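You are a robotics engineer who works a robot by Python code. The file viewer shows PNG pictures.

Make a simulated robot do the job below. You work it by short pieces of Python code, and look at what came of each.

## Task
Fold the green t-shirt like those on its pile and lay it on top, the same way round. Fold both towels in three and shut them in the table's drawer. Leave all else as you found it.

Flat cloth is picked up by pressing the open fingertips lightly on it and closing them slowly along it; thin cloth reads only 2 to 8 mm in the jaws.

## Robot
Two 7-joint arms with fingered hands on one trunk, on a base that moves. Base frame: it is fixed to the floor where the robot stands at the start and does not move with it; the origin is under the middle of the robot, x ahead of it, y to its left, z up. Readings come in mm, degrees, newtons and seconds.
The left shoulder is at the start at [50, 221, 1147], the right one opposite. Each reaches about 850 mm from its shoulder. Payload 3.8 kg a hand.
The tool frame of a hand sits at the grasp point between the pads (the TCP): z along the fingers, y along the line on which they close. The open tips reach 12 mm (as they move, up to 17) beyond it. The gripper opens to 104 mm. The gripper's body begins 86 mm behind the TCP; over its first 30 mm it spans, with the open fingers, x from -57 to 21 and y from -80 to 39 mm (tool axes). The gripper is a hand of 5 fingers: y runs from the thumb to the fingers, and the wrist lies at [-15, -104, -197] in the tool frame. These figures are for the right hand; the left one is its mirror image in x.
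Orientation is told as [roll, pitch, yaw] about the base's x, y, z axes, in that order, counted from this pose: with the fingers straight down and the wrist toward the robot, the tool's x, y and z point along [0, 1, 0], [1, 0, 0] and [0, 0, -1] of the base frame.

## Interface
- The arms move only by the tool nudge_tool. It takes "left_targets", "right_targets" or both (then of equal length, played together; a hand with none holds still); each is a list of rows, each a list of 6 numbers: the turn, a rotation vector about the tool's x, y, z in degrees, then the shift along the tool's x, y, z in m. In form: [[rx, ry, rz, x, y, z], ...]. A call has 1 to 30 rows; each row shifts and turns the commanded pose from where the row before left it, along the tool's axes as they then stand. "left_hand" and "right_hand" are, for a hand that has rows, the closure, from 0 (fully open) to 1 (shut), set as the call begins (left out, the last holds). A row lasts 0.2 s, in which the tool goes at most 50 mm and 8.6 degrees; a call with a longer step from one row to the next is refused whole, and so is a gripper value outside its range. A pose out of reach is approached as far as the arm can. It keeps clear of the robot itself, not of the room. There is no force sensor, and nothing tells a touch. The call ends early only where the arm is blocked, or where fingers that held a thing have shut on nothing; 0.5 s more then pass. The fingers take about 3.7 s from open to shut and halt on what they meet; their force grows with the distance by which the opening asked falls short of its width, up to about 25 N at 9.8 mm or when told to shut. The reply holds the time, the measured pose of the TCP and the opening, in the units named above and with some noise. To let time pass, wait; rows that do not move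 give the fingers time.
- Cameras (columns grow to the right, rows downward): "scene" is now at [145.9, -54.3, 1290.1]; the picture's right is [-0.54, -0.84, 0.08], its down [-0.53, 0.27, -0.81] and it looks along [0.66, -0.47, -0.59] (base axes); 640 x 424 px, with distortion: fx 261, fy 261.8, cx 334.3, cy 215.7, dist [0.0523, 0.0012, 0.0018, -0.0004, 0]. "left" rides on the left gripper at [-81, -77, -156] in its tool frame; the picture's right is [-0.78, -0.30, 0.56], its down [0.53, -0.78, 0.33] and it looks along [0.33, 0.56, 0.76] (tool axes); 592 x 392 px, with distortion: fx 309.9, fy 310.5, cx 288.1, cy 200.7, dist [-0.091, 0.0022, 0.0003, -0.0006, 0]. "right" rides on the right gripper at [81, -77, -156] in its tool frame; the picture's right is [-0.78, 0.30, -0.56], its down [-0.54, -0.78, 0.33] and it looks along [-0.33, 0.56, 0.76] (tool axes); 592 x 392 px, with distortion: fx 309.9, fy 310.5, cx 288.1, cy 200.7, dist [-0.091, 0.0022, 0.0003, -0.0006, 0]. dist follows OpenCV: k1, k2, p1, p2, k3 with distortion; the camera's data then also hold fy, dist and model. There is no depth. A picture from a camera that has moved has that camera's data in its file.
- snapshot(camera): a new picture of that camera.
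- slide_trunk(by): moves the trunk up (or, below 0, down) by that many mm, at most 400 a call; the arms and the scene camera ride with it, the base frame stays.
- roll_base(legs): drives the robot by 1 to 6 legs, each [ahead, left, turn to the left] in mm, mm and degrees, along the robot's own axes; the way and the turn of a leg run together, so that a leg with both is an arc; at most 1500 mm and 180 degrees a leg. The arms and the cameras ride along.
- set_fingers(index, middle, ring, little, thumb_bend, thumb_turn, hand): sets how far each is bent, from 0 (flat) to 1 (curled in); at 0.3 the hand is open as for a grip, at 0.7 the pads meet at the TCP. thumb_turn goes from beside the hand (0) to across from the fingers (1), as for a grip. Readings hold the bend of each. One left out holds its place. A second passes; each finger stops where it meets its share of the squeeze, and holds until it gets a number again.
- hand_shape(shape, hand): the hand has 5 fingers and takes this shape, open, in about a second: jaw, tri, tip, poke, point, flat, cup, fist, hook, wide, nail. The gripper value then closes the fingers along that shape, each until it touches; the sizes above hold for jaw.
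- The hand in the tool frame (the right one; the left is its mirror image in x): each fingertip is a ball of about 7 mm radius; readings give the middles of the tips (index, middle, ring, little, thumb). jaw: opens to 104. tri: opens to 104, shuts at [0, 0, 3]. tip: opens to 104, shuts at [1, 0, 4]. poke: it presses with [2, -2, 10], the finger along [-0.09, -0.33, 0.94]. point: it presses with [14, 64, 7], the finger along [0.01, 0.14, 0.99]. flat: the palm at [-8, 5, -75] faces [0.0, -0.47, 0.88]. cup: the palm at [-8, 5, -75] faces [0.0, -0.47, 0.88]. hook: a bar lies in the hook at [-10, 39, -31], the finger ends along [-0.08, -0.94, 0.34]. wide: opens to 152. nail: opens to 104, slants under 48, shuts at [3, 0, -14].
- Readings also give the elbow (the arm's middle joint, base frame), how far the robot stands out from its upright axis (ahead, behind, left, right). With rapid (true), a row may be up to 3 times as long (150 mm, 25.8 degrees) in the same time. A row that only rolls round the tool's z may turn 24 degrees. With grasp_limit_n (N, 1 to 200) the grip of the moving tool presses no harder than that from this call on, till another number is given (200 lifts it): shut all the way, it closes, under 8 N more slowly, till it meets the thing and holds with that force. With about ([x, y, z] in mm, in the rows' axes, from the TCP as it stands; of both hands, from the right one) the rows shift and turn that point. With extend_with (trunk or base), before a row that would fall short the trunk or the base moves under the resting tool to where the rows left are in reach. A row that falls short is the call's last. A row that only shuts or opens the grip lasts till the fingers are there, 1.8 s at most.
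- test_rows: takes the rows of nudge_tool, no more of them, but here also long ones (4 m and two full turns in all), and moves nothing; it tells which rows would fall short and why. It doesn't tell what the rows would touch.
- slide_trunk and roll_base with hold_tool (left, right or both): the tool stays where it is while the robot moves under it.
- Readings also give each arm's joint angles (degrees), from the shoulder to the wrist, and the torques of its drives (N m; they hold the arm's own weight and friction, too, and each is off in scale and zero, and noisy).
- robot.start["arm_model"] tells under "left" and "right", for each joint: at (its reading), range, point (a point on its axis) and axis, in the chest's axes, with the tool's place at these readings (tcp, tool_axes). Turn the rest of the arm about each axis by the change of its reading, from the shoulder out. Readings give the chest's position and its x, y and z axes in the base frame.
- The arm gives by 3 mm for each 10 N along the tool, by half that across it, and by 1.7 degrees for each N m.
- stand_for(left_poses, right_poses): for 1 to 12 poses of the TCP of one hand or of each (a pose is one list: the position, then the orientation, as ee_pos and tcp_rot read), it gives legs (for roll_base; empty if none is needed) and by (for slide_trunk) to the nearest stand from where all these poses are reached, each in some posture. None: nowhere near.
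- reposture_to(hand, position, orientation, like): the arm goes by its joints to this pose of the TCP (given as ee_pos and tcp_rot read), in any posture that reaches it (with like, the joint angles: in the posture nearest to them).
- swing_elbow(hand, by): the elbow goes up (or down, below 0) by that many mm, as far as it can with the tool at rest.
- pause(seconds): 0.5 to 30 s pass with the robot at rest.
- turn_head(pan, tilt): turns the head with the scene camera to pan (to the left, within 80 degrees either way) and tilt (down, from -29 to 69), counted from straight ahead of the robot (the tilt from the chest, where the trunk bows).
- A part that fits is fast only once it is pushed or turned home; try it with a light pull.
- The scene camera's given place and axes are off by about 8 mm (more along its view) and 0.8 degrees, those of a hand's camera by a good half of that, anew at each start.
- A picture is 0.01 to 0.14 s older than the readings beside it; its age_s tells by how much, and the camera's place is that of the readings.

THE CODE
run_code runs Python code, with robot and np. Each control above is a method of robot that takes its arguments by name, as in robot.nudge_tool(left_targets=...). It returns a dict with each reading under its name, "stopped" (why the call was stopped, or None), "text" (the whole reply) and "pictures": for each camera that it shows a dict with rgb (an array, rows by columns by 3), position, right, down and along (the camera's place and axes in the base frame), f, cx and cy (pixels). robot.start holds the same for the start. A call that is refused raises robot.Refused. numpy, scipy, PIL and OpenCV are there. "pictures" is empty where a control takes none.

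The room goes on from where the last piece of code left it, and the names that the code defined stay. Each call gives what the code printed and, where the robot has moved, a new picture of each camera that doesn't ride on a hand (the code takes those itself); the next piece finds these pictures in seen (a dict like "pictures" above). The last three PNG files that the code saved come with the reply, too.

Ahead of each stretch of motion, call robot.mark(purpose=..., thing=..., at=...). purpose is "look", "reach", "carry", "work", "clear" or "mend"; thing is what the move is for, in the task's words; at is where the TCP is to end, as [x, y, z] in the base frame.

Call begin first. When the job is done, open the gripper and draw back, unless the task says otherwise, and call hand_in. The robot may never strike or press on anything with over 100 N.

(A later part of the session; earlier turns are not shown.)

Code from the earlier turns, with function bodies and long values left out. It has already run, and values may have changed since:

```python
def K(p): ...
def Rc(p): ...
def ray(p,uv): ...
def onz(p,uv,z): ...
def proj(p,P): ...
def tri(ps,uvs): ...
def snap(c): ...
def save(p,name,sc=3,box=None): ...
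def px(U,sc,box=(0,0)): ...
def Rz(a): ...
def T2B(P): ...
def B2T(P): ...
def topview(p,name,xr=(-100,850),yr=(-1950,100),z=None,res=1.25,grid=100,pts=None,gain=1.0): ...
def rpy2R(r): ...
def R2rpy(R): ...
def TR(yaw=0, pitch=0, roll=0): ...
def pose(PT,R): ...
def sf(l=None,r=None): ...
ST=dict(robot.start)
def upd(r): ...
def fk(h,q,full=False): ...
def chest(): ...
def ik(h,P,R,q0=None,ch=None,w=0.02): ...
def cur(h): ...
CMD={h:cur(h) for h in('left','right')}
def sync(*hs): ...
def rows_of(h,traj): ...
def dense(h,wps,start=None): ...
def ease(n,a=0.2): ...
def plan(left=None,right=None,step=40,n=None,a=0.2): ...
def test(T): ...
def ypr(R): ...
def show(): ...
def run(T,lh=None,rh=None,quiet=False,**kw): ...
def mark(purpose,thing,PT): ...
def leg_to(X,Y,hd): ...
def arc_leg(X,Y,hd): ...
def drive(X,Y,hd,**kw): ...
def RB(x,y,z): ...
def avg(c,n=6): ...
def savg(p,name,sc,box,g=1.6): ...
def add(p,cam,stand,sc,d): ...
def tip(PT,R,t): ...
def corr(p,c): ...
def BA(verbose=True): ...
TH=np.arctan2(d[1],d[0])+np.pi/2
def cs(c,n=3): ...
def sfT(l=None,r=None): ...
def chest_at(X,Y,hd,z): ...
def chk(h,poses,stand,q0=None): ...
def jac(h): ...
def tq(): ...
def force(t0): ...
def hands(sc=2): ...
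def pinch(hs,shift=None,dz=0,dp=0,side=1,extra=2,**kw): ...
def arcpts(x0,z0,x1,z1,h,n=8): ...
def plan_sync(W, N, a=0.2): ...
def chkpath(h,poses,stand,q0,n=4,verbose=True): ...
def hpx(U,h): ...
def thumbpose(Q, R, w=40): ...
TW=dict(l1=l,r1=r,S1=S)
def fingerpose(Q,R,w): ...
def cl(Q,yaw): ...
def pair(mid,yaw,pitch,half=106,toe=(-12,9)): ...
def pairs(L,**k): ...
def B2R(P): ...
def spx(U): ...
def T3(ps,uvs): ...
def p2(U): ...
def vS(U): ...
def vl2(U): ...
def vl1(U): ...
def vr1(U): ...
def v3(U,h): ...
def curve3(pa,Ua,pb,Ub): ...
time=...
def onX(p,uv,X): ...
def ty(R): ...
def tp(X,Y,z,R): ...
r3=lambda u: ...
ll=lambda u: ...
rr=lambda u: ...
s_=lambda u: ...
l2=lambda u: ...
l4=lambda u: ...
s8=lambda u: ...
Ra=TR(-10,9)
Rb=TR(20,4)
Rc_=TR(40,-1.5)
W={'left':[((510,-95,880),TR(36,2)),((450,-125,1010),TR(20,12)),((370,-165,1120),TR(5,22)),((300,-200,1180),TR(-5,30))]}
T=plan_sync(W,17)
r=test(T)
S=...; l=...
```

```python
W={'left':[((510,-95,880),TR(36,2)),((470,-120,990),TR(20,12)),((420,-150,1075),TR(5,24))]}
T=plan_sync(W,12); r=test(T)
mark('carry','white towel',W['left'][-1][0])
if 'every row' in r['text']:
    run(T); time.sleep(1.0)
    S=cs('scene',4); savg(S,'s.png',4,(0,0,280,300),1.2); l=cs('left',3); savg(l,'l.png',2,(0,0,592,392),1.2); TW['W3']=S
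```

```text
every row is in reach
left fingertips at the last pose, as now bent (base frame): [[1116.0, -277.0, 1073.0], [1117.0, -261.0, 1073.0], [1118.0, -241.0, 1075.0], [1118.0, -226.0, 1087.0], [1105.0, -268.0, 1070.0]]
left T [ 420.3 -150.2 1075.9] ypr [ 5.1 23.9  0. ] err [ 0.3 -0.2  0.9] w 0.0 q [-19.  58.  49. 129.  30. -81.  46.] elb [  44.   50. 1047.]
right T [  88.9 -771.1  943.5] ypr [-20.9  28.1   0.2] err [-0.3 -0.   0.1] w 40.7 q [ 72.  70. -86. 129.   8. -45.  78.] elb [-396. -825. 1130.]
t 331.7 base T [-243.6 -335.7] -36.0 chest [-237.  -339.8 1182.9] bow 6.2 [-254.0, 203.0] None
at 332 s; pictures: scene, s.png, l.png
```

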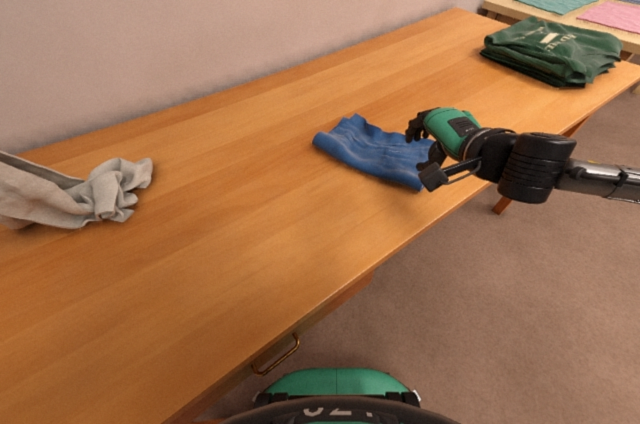

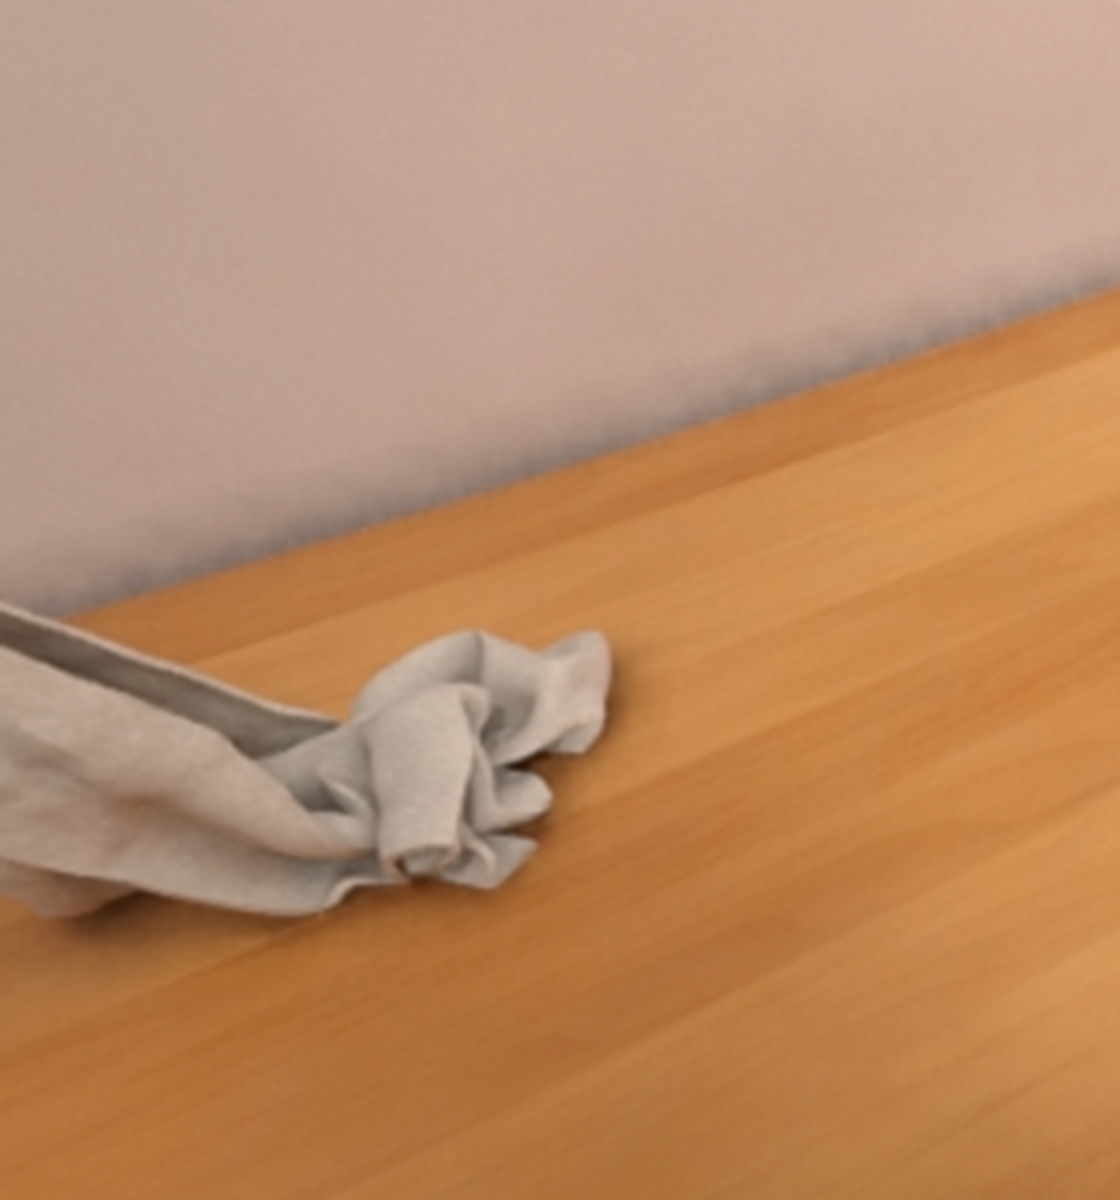

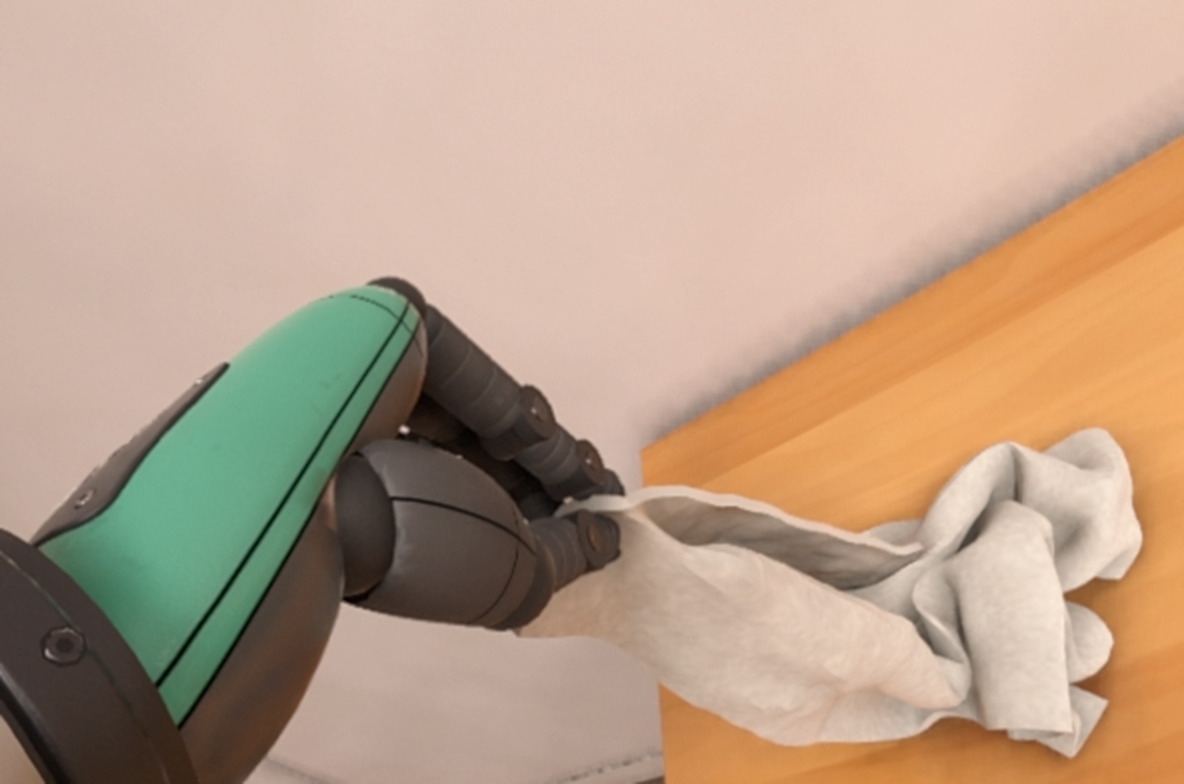

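```python
mark('carry','white towel',CMD['left'][0])
r=drive(-275,-350,0,hold_tool='left'); print(r['stopped']); sync()
S=cs('scene',4); savg(S,'s.png',5,(170,0,420,220),1.2); r_=cs('right',4); savg(r_,'r.png',4,(0,0,300,250),1.0); l=cs('left',4); savg(l,'l.png',4,(280,190,592,392),1.0); TW['W4']=S; TW['wr4']=r_; TW['wl4']=l
```

```text
left T [ 420.  -150.4 1076. ] ypr [ 4.8 24.1  0. ] err [-0.  -0.4  1. ] w 0.0 q [-45. 145.  42.  92.  53. -39.  88.] elb [ -19.   20. 1316.]
right T [ 248.2 -510.8  943.7] ypr [15.1 28.1  0.2] err [159.  260.2   0.3] w 40.7 q [ 73.  70. -86. 129.   9. -45.  78.] elb [-112. -839. 1129.]
t 337.7 base T [-268.  -350.7] -0.1 chest [-268.4 -353.4 1181.3] bow 6.3 [-253.0, 203.0] None
None
at 338 s; pictures: scene, s.png, r.png, l.png
```

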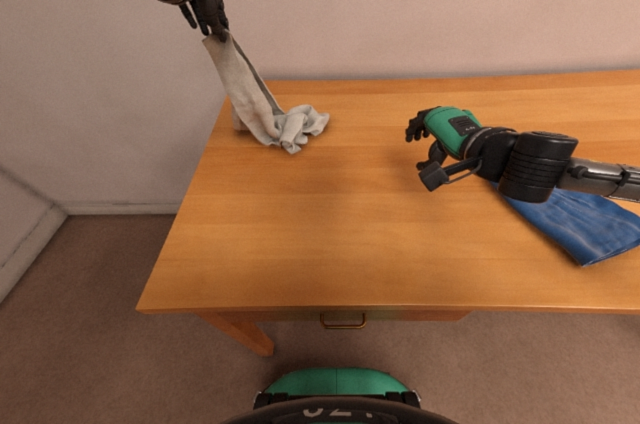

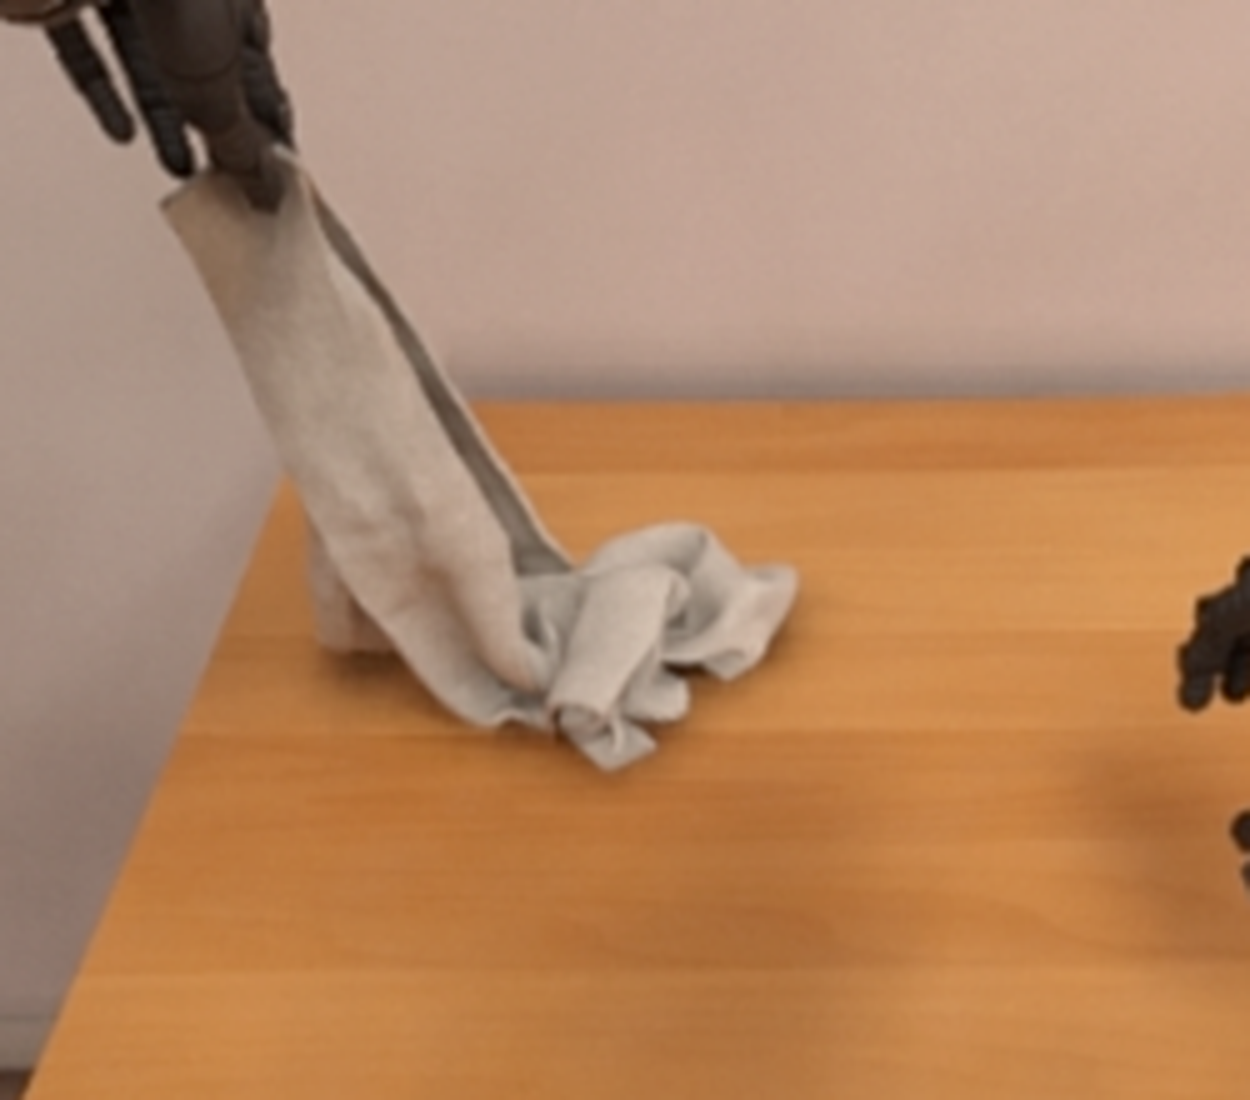

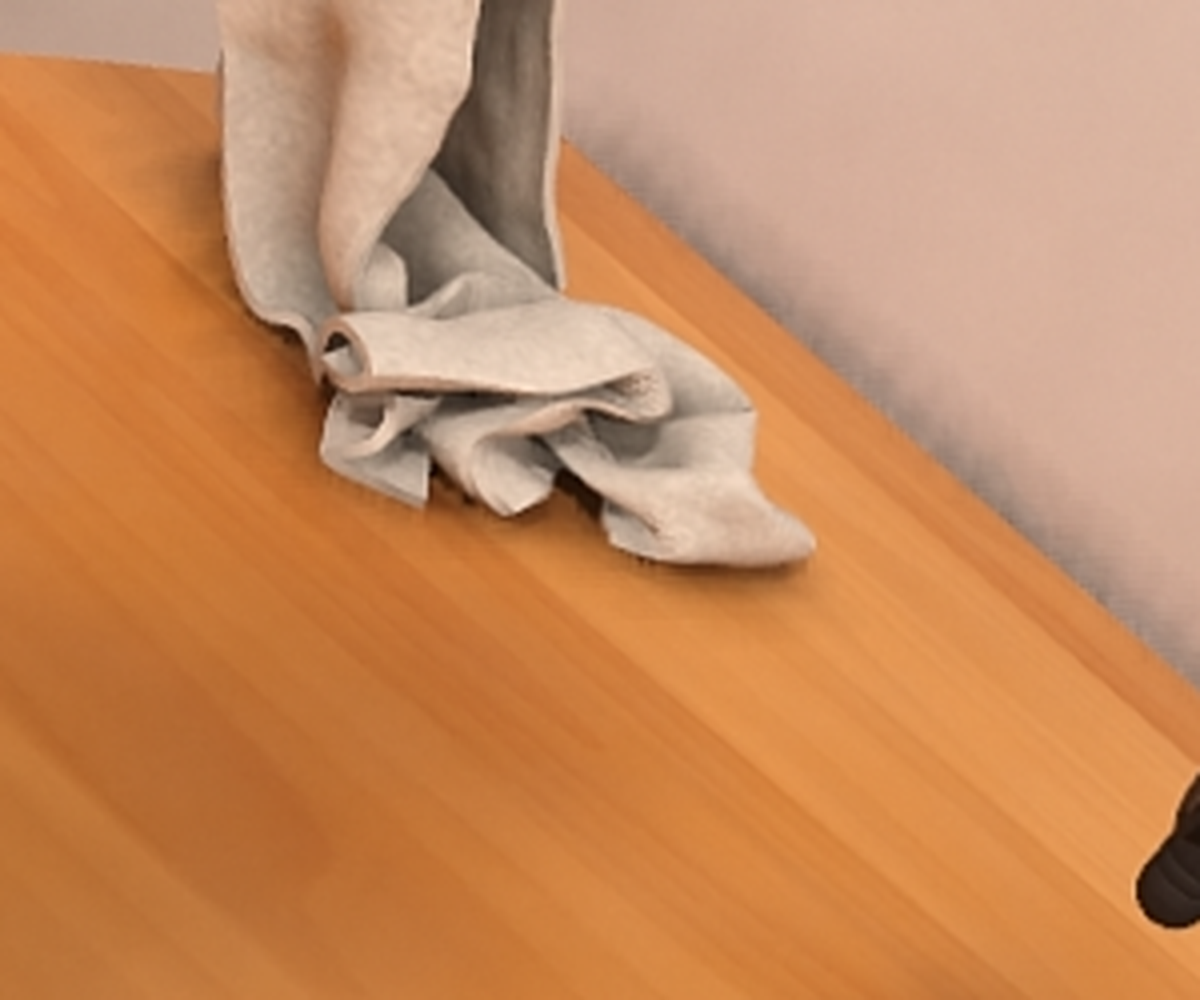

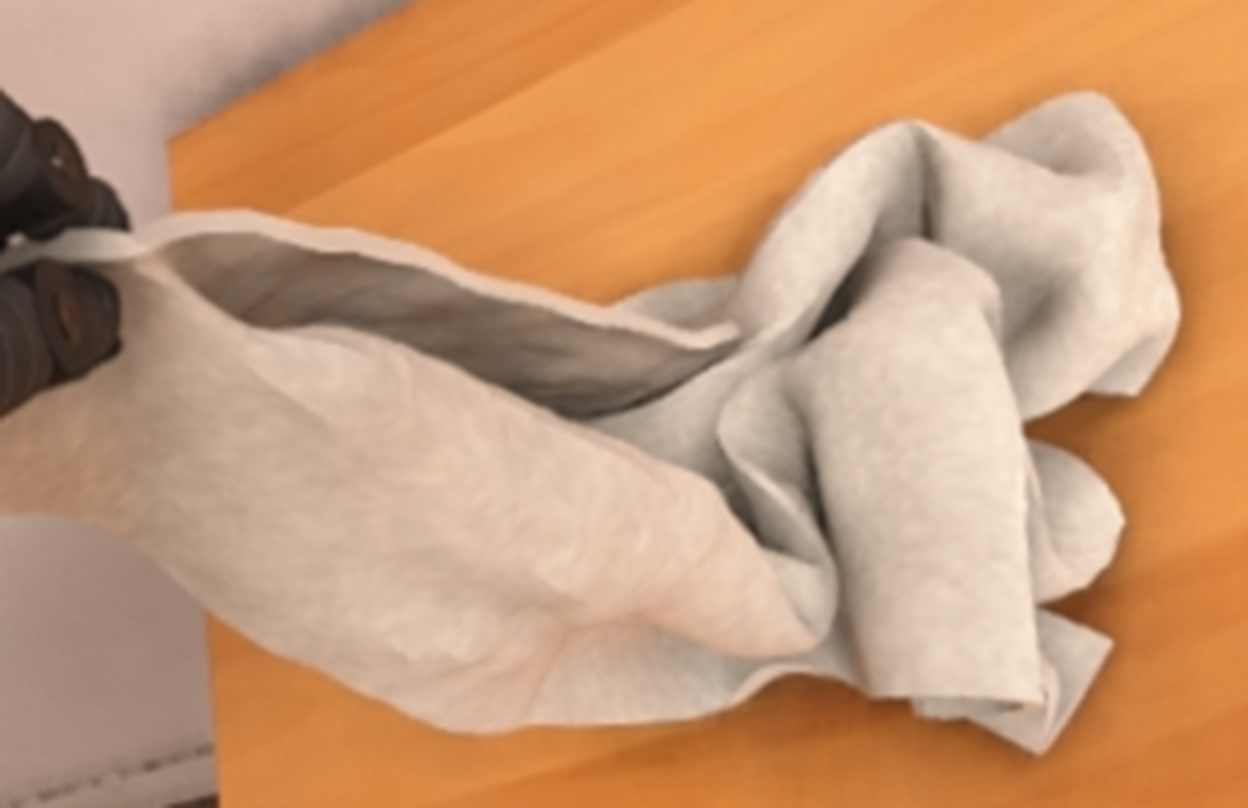

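```python
print([j['range'] for j in robot.start['arm_model']['left']['joints']] if 'joints' in robot.start['arm_model']['left'] else robot.start['arm_model']['left'])
W={'left':[((370,-165,1160),TR(2,30)),((240,-200,1215),TR(0,34))]}
T=plan_sync(W,10); r=test(T)
W2={'left':[((370,-165,1160),TR(2,30)),((240,-200,1215),TR(0,34)),((100,-200,1215),TR(-10,20))]}
r2=test(plan_sync(W2,14))
```

```text
{'at': [55.82, 8.68, -43.08, 89.91, 13.49, -91.82, 42.96], 'range': [[-66.0, 170.0], [-23.0, 147.0], [-147.0, 147.0], [2.0, 144.0], [-164.0, 164.0], [-115.0, 115.0], [-172.0, 172.0]], 'point': [[39.7, 152.2, 0.2], [39.7, 221.2, 0.2], [111.4, 234.4, -48.4], [293.2, 245.3, -145.8], [369.5, 178.9, -104.9], [480.3, 28.4, 16.8], [519.4, 28.4, -21.9]], 'axis': [[0.0, -1.0, 0.0001], [0.5616, 0.0001, 0.8274], [-0.8179, -0.1508, 0.5552], [-0.2924, -0.7222, -0.6269], [-0.4967, 0.6749, -0.5458], [-0.475, -0.7376, -0.4799], [-0.7103, -0.0006, 0.7039]], 'slides': [False, False, False, False, False, False, False], 'tcp': [612.1, 13.2, -163.3], 'tool_axes': [[-0.0065, 1.0, -0.0057], [0.9896, 0.0073, 0.1436], [0.1437, -0.0047, -0.9896]]}
every row is in reach
left fingertips at the last pose, as now bent (base frame): [[929.0, -265.0, 1213.0], [932.0, -246.0, 1213.0], [934.0, -230.0, 1215.0], [934.0, -214.0, 1226.0], [921.0, -255.0, 1208.0]]
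every row is in reach
left fingertips at the last pose, as now bent (base frame): [[795.0, -221.0, 1212.0], [801.0, -202.0, 1213.0], [806.0, -187.0, 1215.0], [811.0, -173.0, 1227.0], [787.0, -209.0, 1209.0]]
at 338 s; pictures: scene
```

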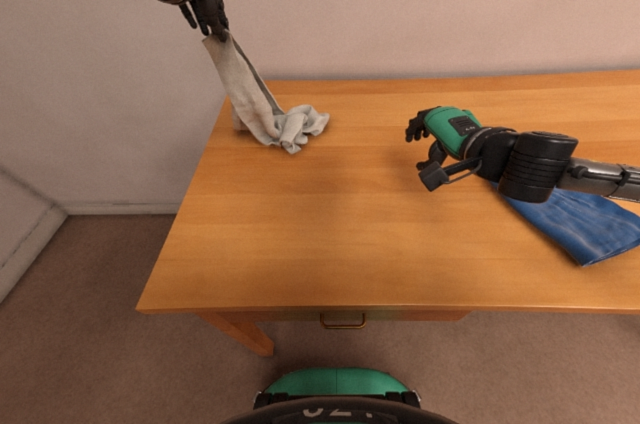

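```python
mark('carry','white towel',W['left'][-1][0])
upd(robot.swing_elbow(hand='left',by=-190)); show()
T=plan_sync(W,10); r=test(T)
if 'every row' in r['text']:
    run(T); time.sleep(1.5)
    S=cs('scene',4); savg(S,'s.png',4,(130,0,430,280),1.2); r_=cs('right',4); savg(r_,'r.png',3,(0,0,400,300),1.0); l=cs('left',4); savg(l,'l.png',3,(200,150,592,392),1.0); TW['W5']=S; TW['wr5']=r_; TW['wl5']=l
```

```text
left T [ 420.9 -150.2 1075.7] ypr [ 5.  24.1 -0. ] err [ 0.9  0.2 -0.3] w 0.0 q [-66. 135.  72.  92.  46. -52.  73.] elb [ -12.   56. 1238.]
right T [ 248.7 -511.   943.4] ypr [15.1 28.1  0.2] err [ 0.5 -0.2 -0.3] w 40.7 q [ 73.  70. -86. 129.   9. -45.  78.] elb [-112. -839. 1128.]
t 339.1 base T [-267.9 -350.7] -0.1 chest [-267.6 -353.4 1180.5] bow 6.4 [-253.0, 203.0] None
every row is in reach
left fingertips at the last pose, as now bent (base frame): [[929.0, -265.0, 1213.0], [932.0, -246.0, 1213.0], [934.0, -230.0, 1215.0], [934.0, -214.0, 1226.0], [921.0, -255.0, 1208.0]]
left T [ 240.7 -200.  1215.2] ypr [-0.  34.  -0.1] err [ 0.7 -0.   0.2] w 0.0 q [-34. 120.  68. 131.  53. -68.  81.] elb [-109.  106. 1299.]
right T [ 248.6 -511.   943.4] ypr [15.1 28.1  0.2] err [ 0.4 -0.2 -0.3] w 40.7 q [ 73.  70. -86. 129.   9. -45.  78.] elb [-112. -839. 1128.]
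t 341.6 base T [-268.  -350.8] -0.1 chest [-267.8 -353.3 1180.8] bow 6.3 [-253.0, 203.0] None
at 344 s; pictures: scene, s.png, r.png, l.png
```

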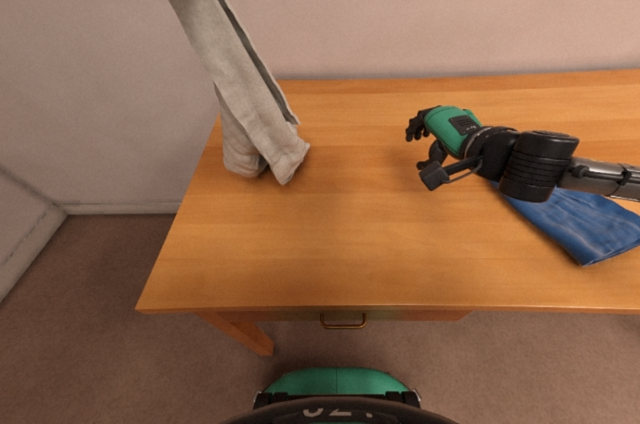

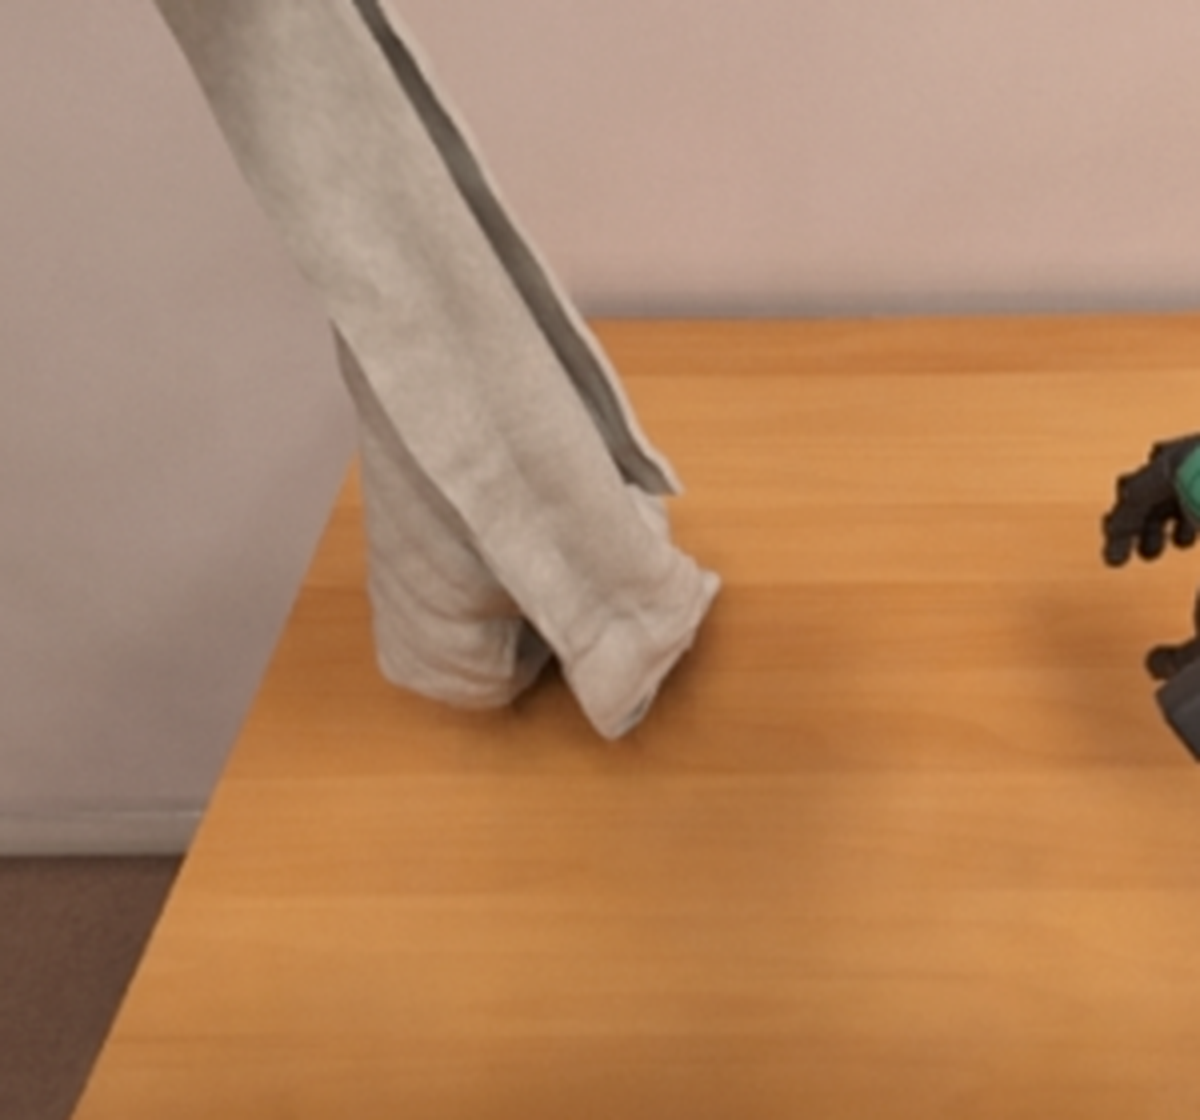

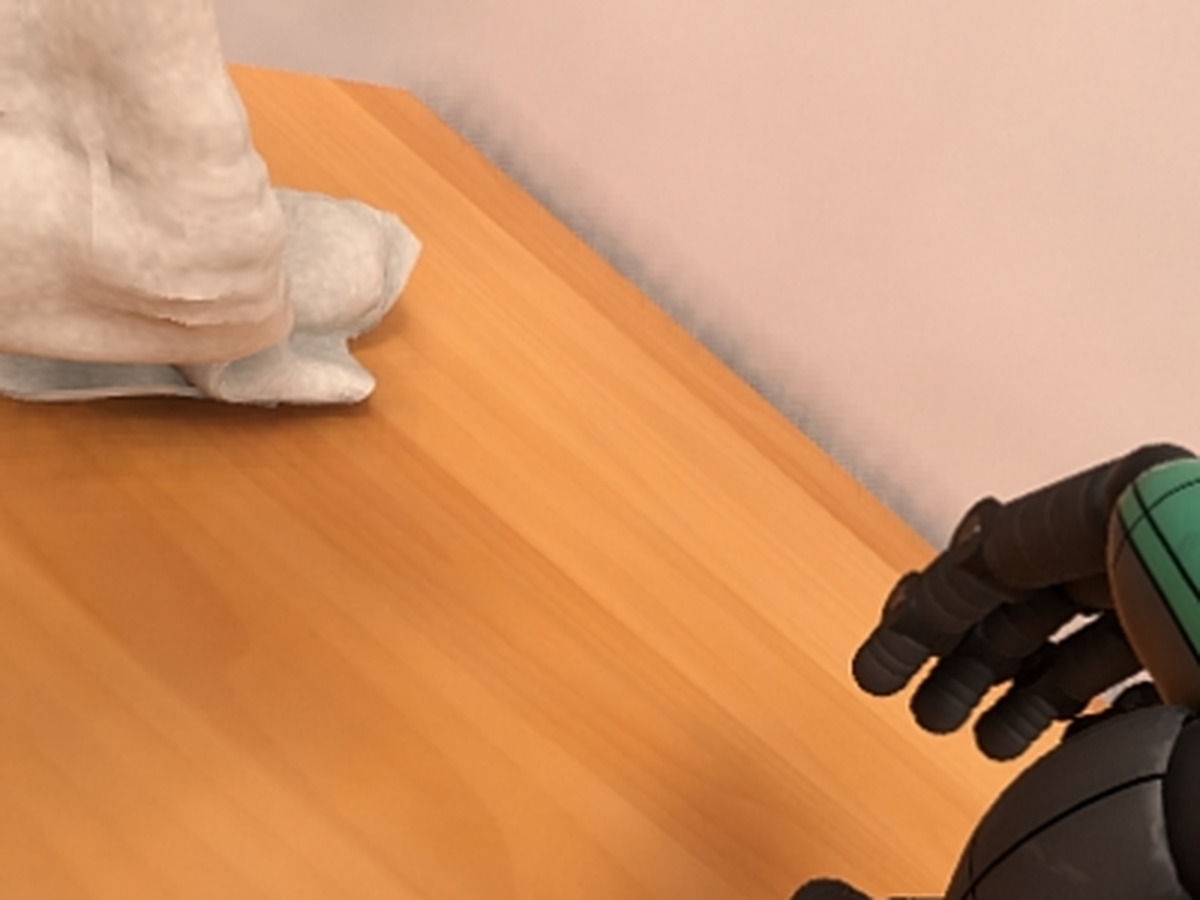

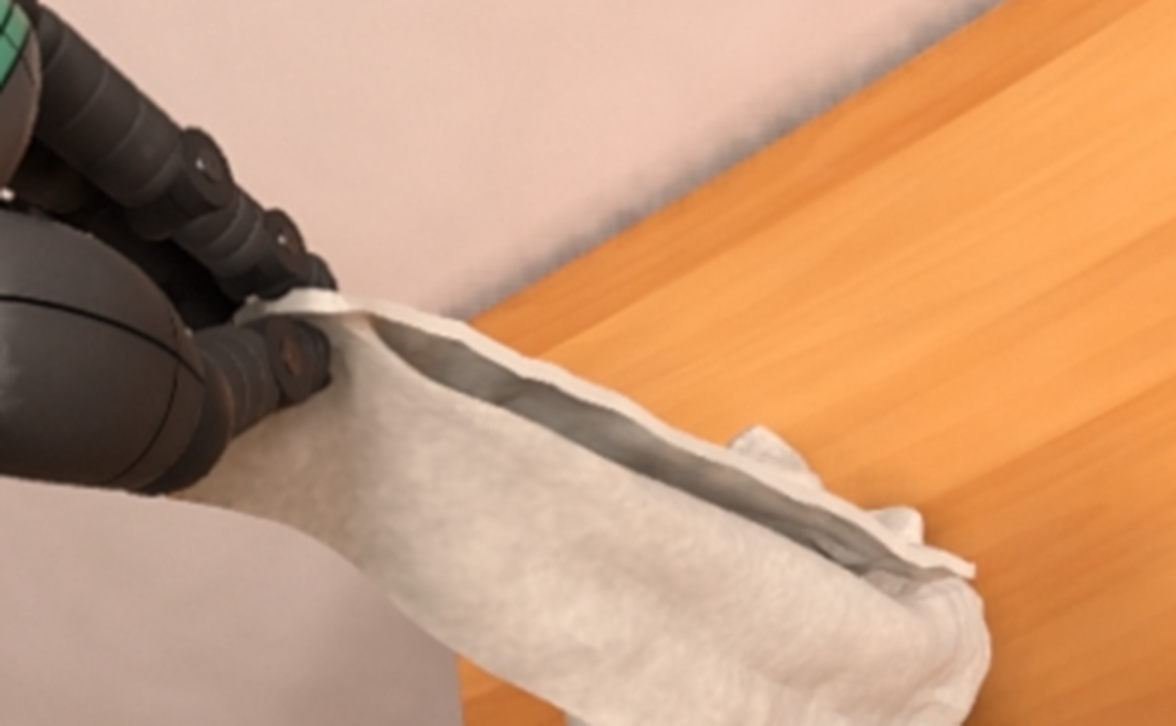

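```python
S=cs('scene',8); l=cs('left',8); TW['W5']=S; TW['wl5']=l
savg(S,'s.png',16,(255,75,325,165),1.3); savg(l,'l.png',10,(430,280,550,392),1.0)
s4=lambda u:px(u,4,(130,0)); l3=lambda u:px(u,3,(200,150))
print(T3([S,l],[s4((680,492)),l3((975,572))]))
C=curve3(S,[s4(u) for u in [(665,462),(640,440),(610,380),(570,310),(500,200)]],l,[l3(u) for u in [(975,570),(935,555),(900,547),(850,510),(780,478),(700,450),(620,405),(540,370),(450,330)]])
print('front pleat'); C=curve3(S,[s4(u) for u in [(655,530),(625,480),(590,420),(520,290)]],l,[l3(u) for u in [(985,690),(940,630),(870,578),(800,545),(700,500),(600,450),(440,385)]])
```

```text
(array([ 274. , -291.4,  987.7]), [1.4, 1.4])
[ 279. -284.  999.] 16 0.0
[ 320. -267.  983.] 52 0.0
[ 299. -262. 1025.] 64 0.1
[ 285. -254. 1062.] 84 0.1
[ 288. -236. 1100.] 129 0.0
front pleat
[ 276. -275.  965.] 24 0.5
[ 298. -261.  977.] 55 0.1
[ 292. -252. 1011.] 74 0.1
[ 269. -241. 1078.] 107 0.0
at 344 s; pictures: s.png, l.png
```

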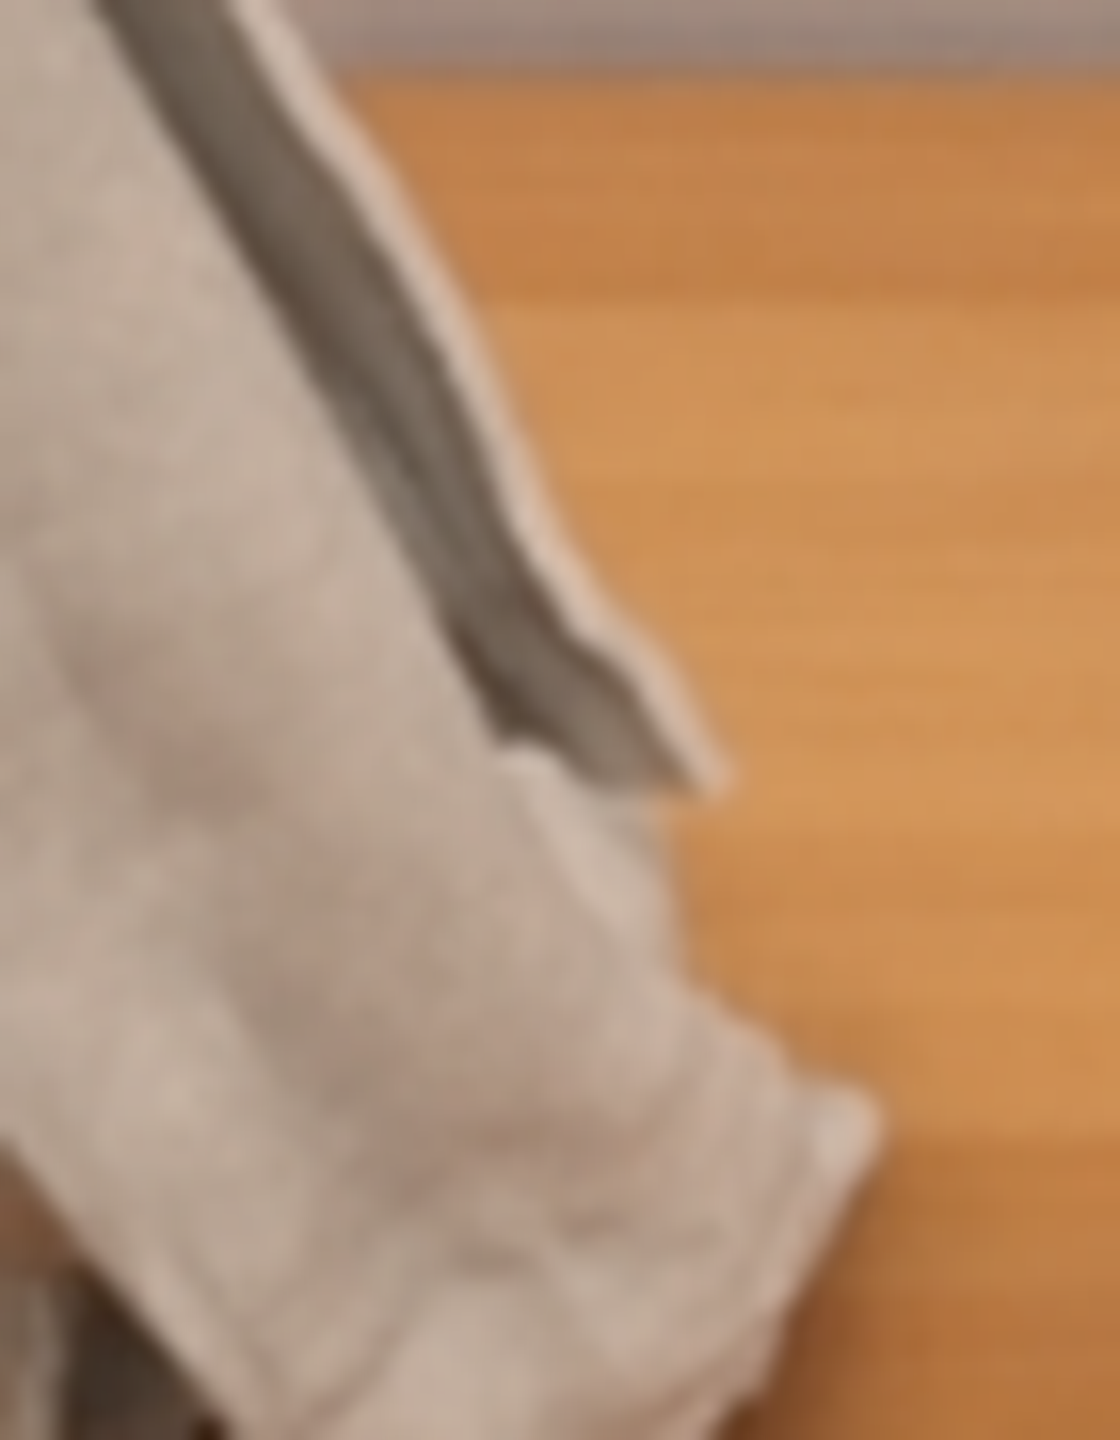

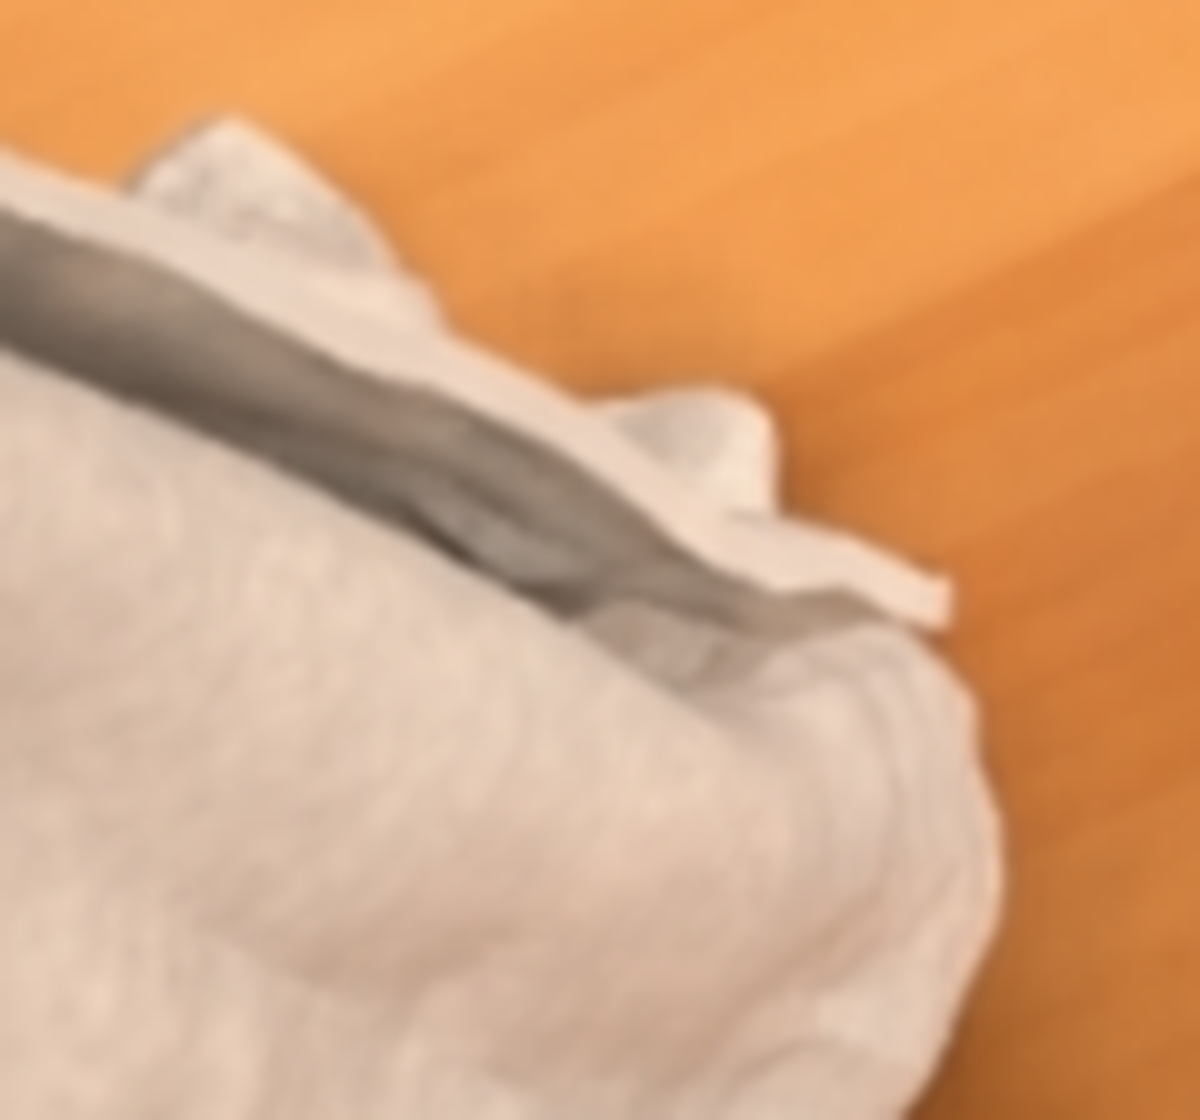

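```python
RR=TR(0,0,66); print((Rz(-TH)@RR).round(2))
W={'right':[((255,-450,1000),TR(8,14,35)),((274,-355,1030),RR)]}
T=plan_sync(W,13); r=test(T)
mark('reach','white towel',(275,-275,1000))
if 'every row' in r['text']:
    run(T); r_=cs('right',6); TW['wr6']=r_; savg(r_,'r.png',3,(40,60,440,392),1.1); S=cs('scene',6); savg(S,'s.png',6,(230,30,430,200),1.3); l=cs('left',6); savg(l,'l.png',4,(380,220,592,392),1.0)
```

```text
[[ 0.   1.  -0. ]
 [ 0.4  0.   0.9]
 [ 0.9  0.  -0.4]]
every row is in reach
right fingertips at the last pose, as now bent (base frame): [[935.0, -418.0, 1034.0], [933.0, -424.0, 1018.0], [930.0, -434.0, 1004.0], [926.0, -451.0, 996.0], [881.0, -403.0, 1029.0]]
left T [ 240.7 -199.6 1215. ] ypr [-0.  33.9 -0.1] err [0.7 0.4 0. ] w 0.0 q [-34. 120.  68. 131.  53. -68.  81.] elb [-109.  106. 1299.]
right T [ 274.1 -354.3 1030.2] ypr [ 0.1 -0.3 66.1] err [0.1 0.7 0.2] w 40.7 q [ 75.  54. -78. 109.  64. -18.  88.] elb [ -43. -792. 1111.]
t 346.9 base T [-268.  -350.8] -0.1 chest [-267.9 -353.4 1180.9] bow 6.3 [-253.0, 203.0] None
at 347 s; pictures: scene, r.png, s.png, l.png
```

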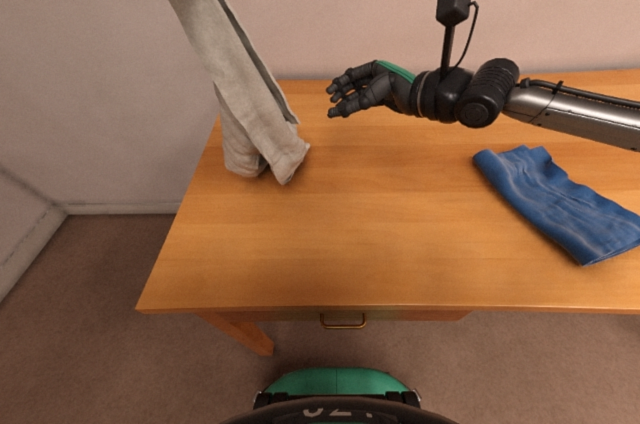

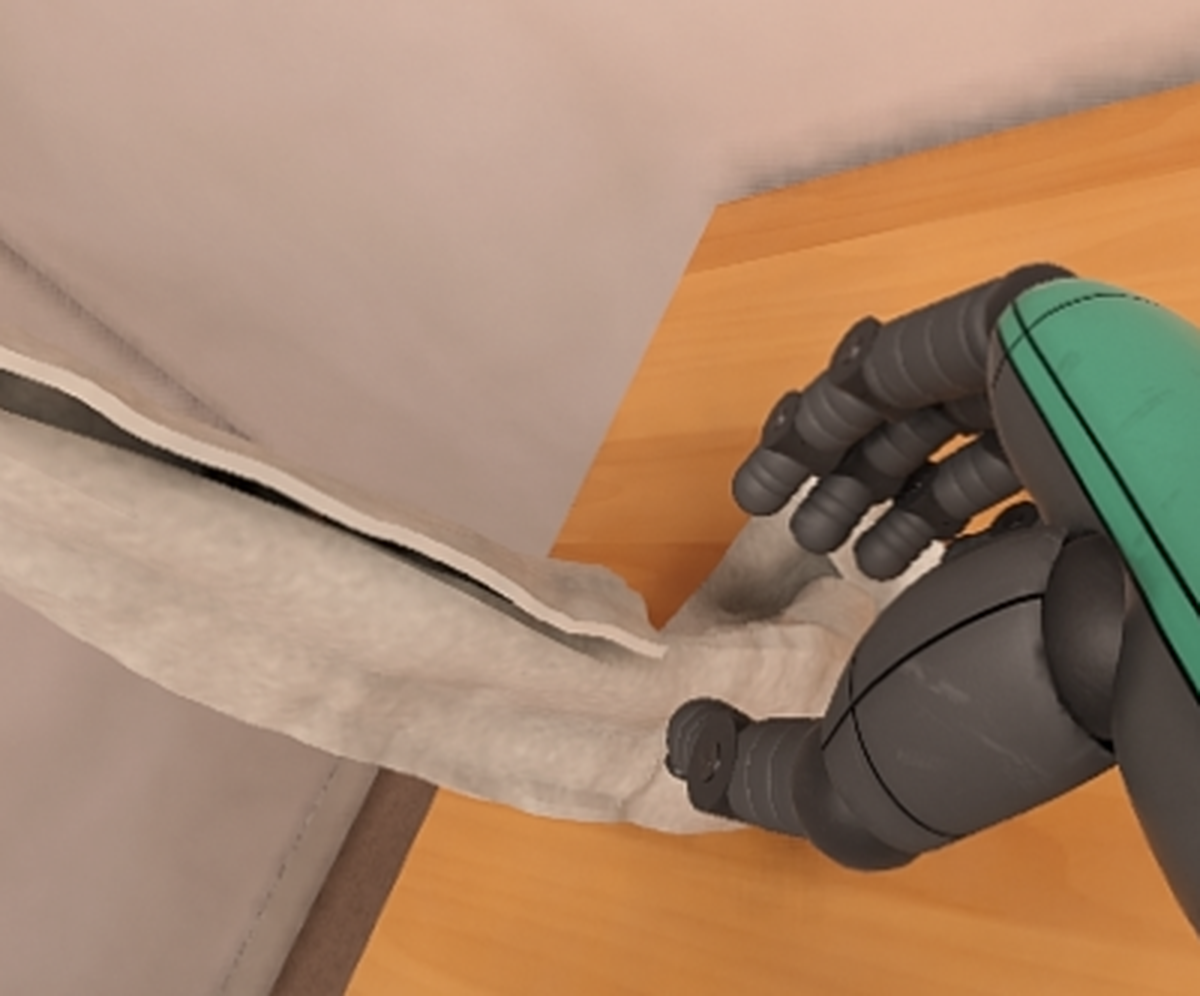

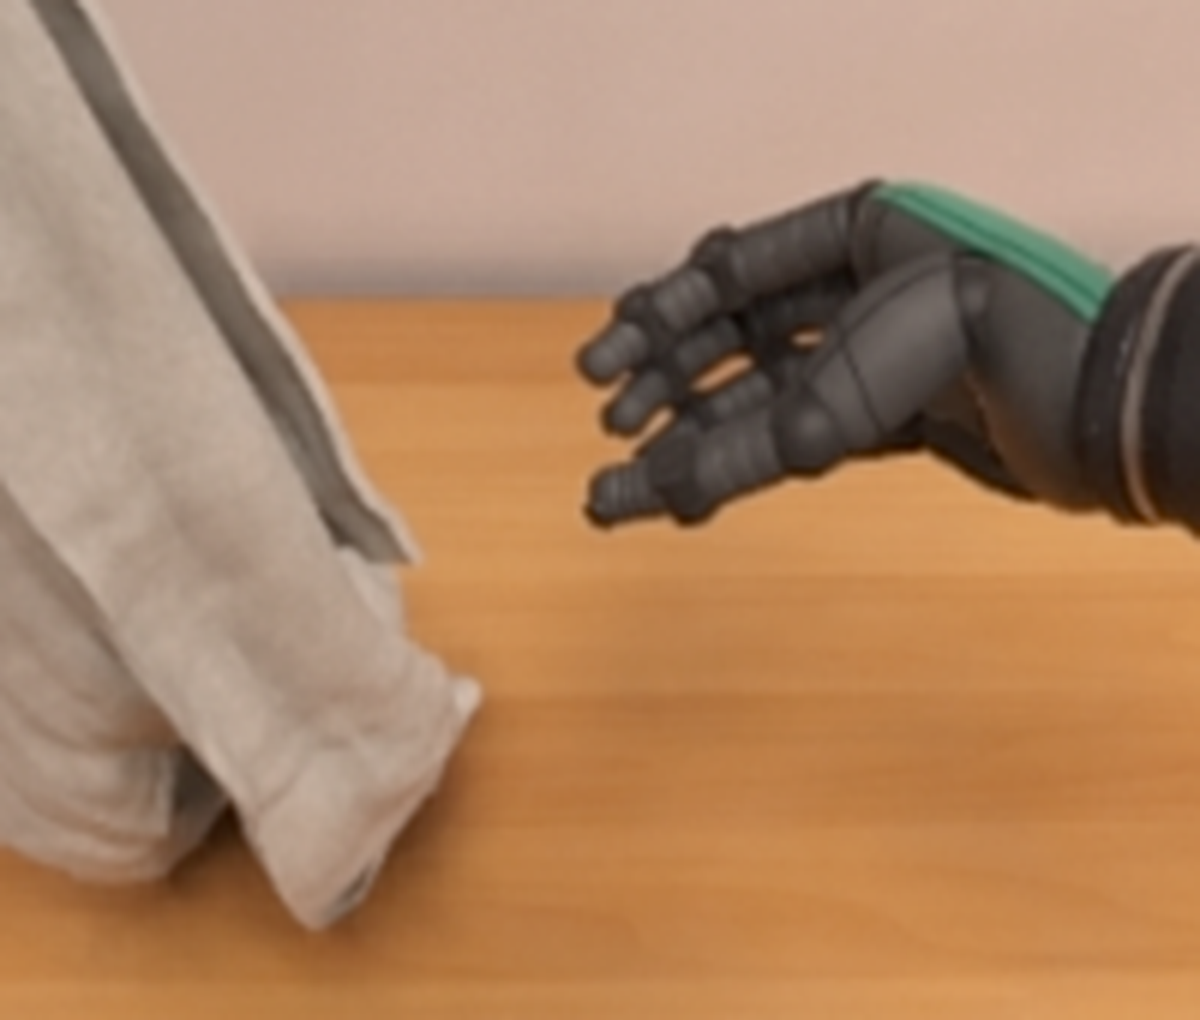

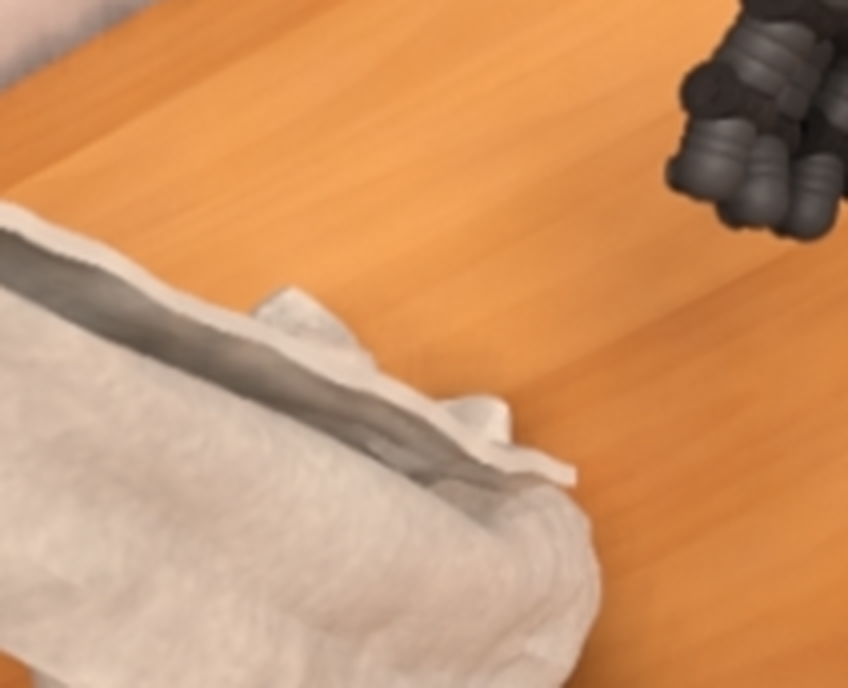

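```python
r3=lambda u:px(u,3,(40,60)); s6=lambda u:px(u,6,(230,30)); l4=lambda u:px(u,4,(380,220))
print(T3([S,r_],[s6((420,562)),r3((664,651))]),T3([S,r_,l],[s6((420,562)),r3((664,651)),l4((577,476))]))
Ur=[r3(u) for u in [(664,651),(610,630),(570,626),(510,590),(410,537),(330,507),(250,467),(140,430),(70,382),(0,356)]]
C=curve3(S,[s6(u) for u in [(398,520),(362,490),(335,430),(310,370),(270,305),(220,215)]],r_,Ur)
print('pleat rim'); C=curve3(S,[s6(u) for u in [(325,520),(290,450),(230,340)]],r_,[r3(u) for u in [(660,665),(580,650),(500,610),(380,548),(220,480),(0,410)]])
savg(r_,'r.png',10,(190,220,310,320),1.0)
print('long edge'); print(B2T(onz(r_,r3((640,600)),950)).round())
```

```text
(array([ 286. , -287.5,  978.4]), [1.1, 1.1]) (array([ 282.3, -290.8,  981.3]), [2.4, 2.9, 3.2])
[ 284. -283.  994.] 12 0.0
[ 280. -275. 1007.] 28 0.2
[ 279. -270. 1025.] 46 0.1
[ 277. -266. 1044.] 64 0.0
[ 275. -259. 1062.] 86 0.0
[ 271. -252. 1086.] 115 0.1
pleat rim
[ 280. -262.  996.] 30 0.1
[ 278. -256. 1020.] 52 0.0
[ 275. -247. 1053.] 87 0.1
long edge
[[ 318. -240.  950.]]
at 347 s; pictures: r.png
```

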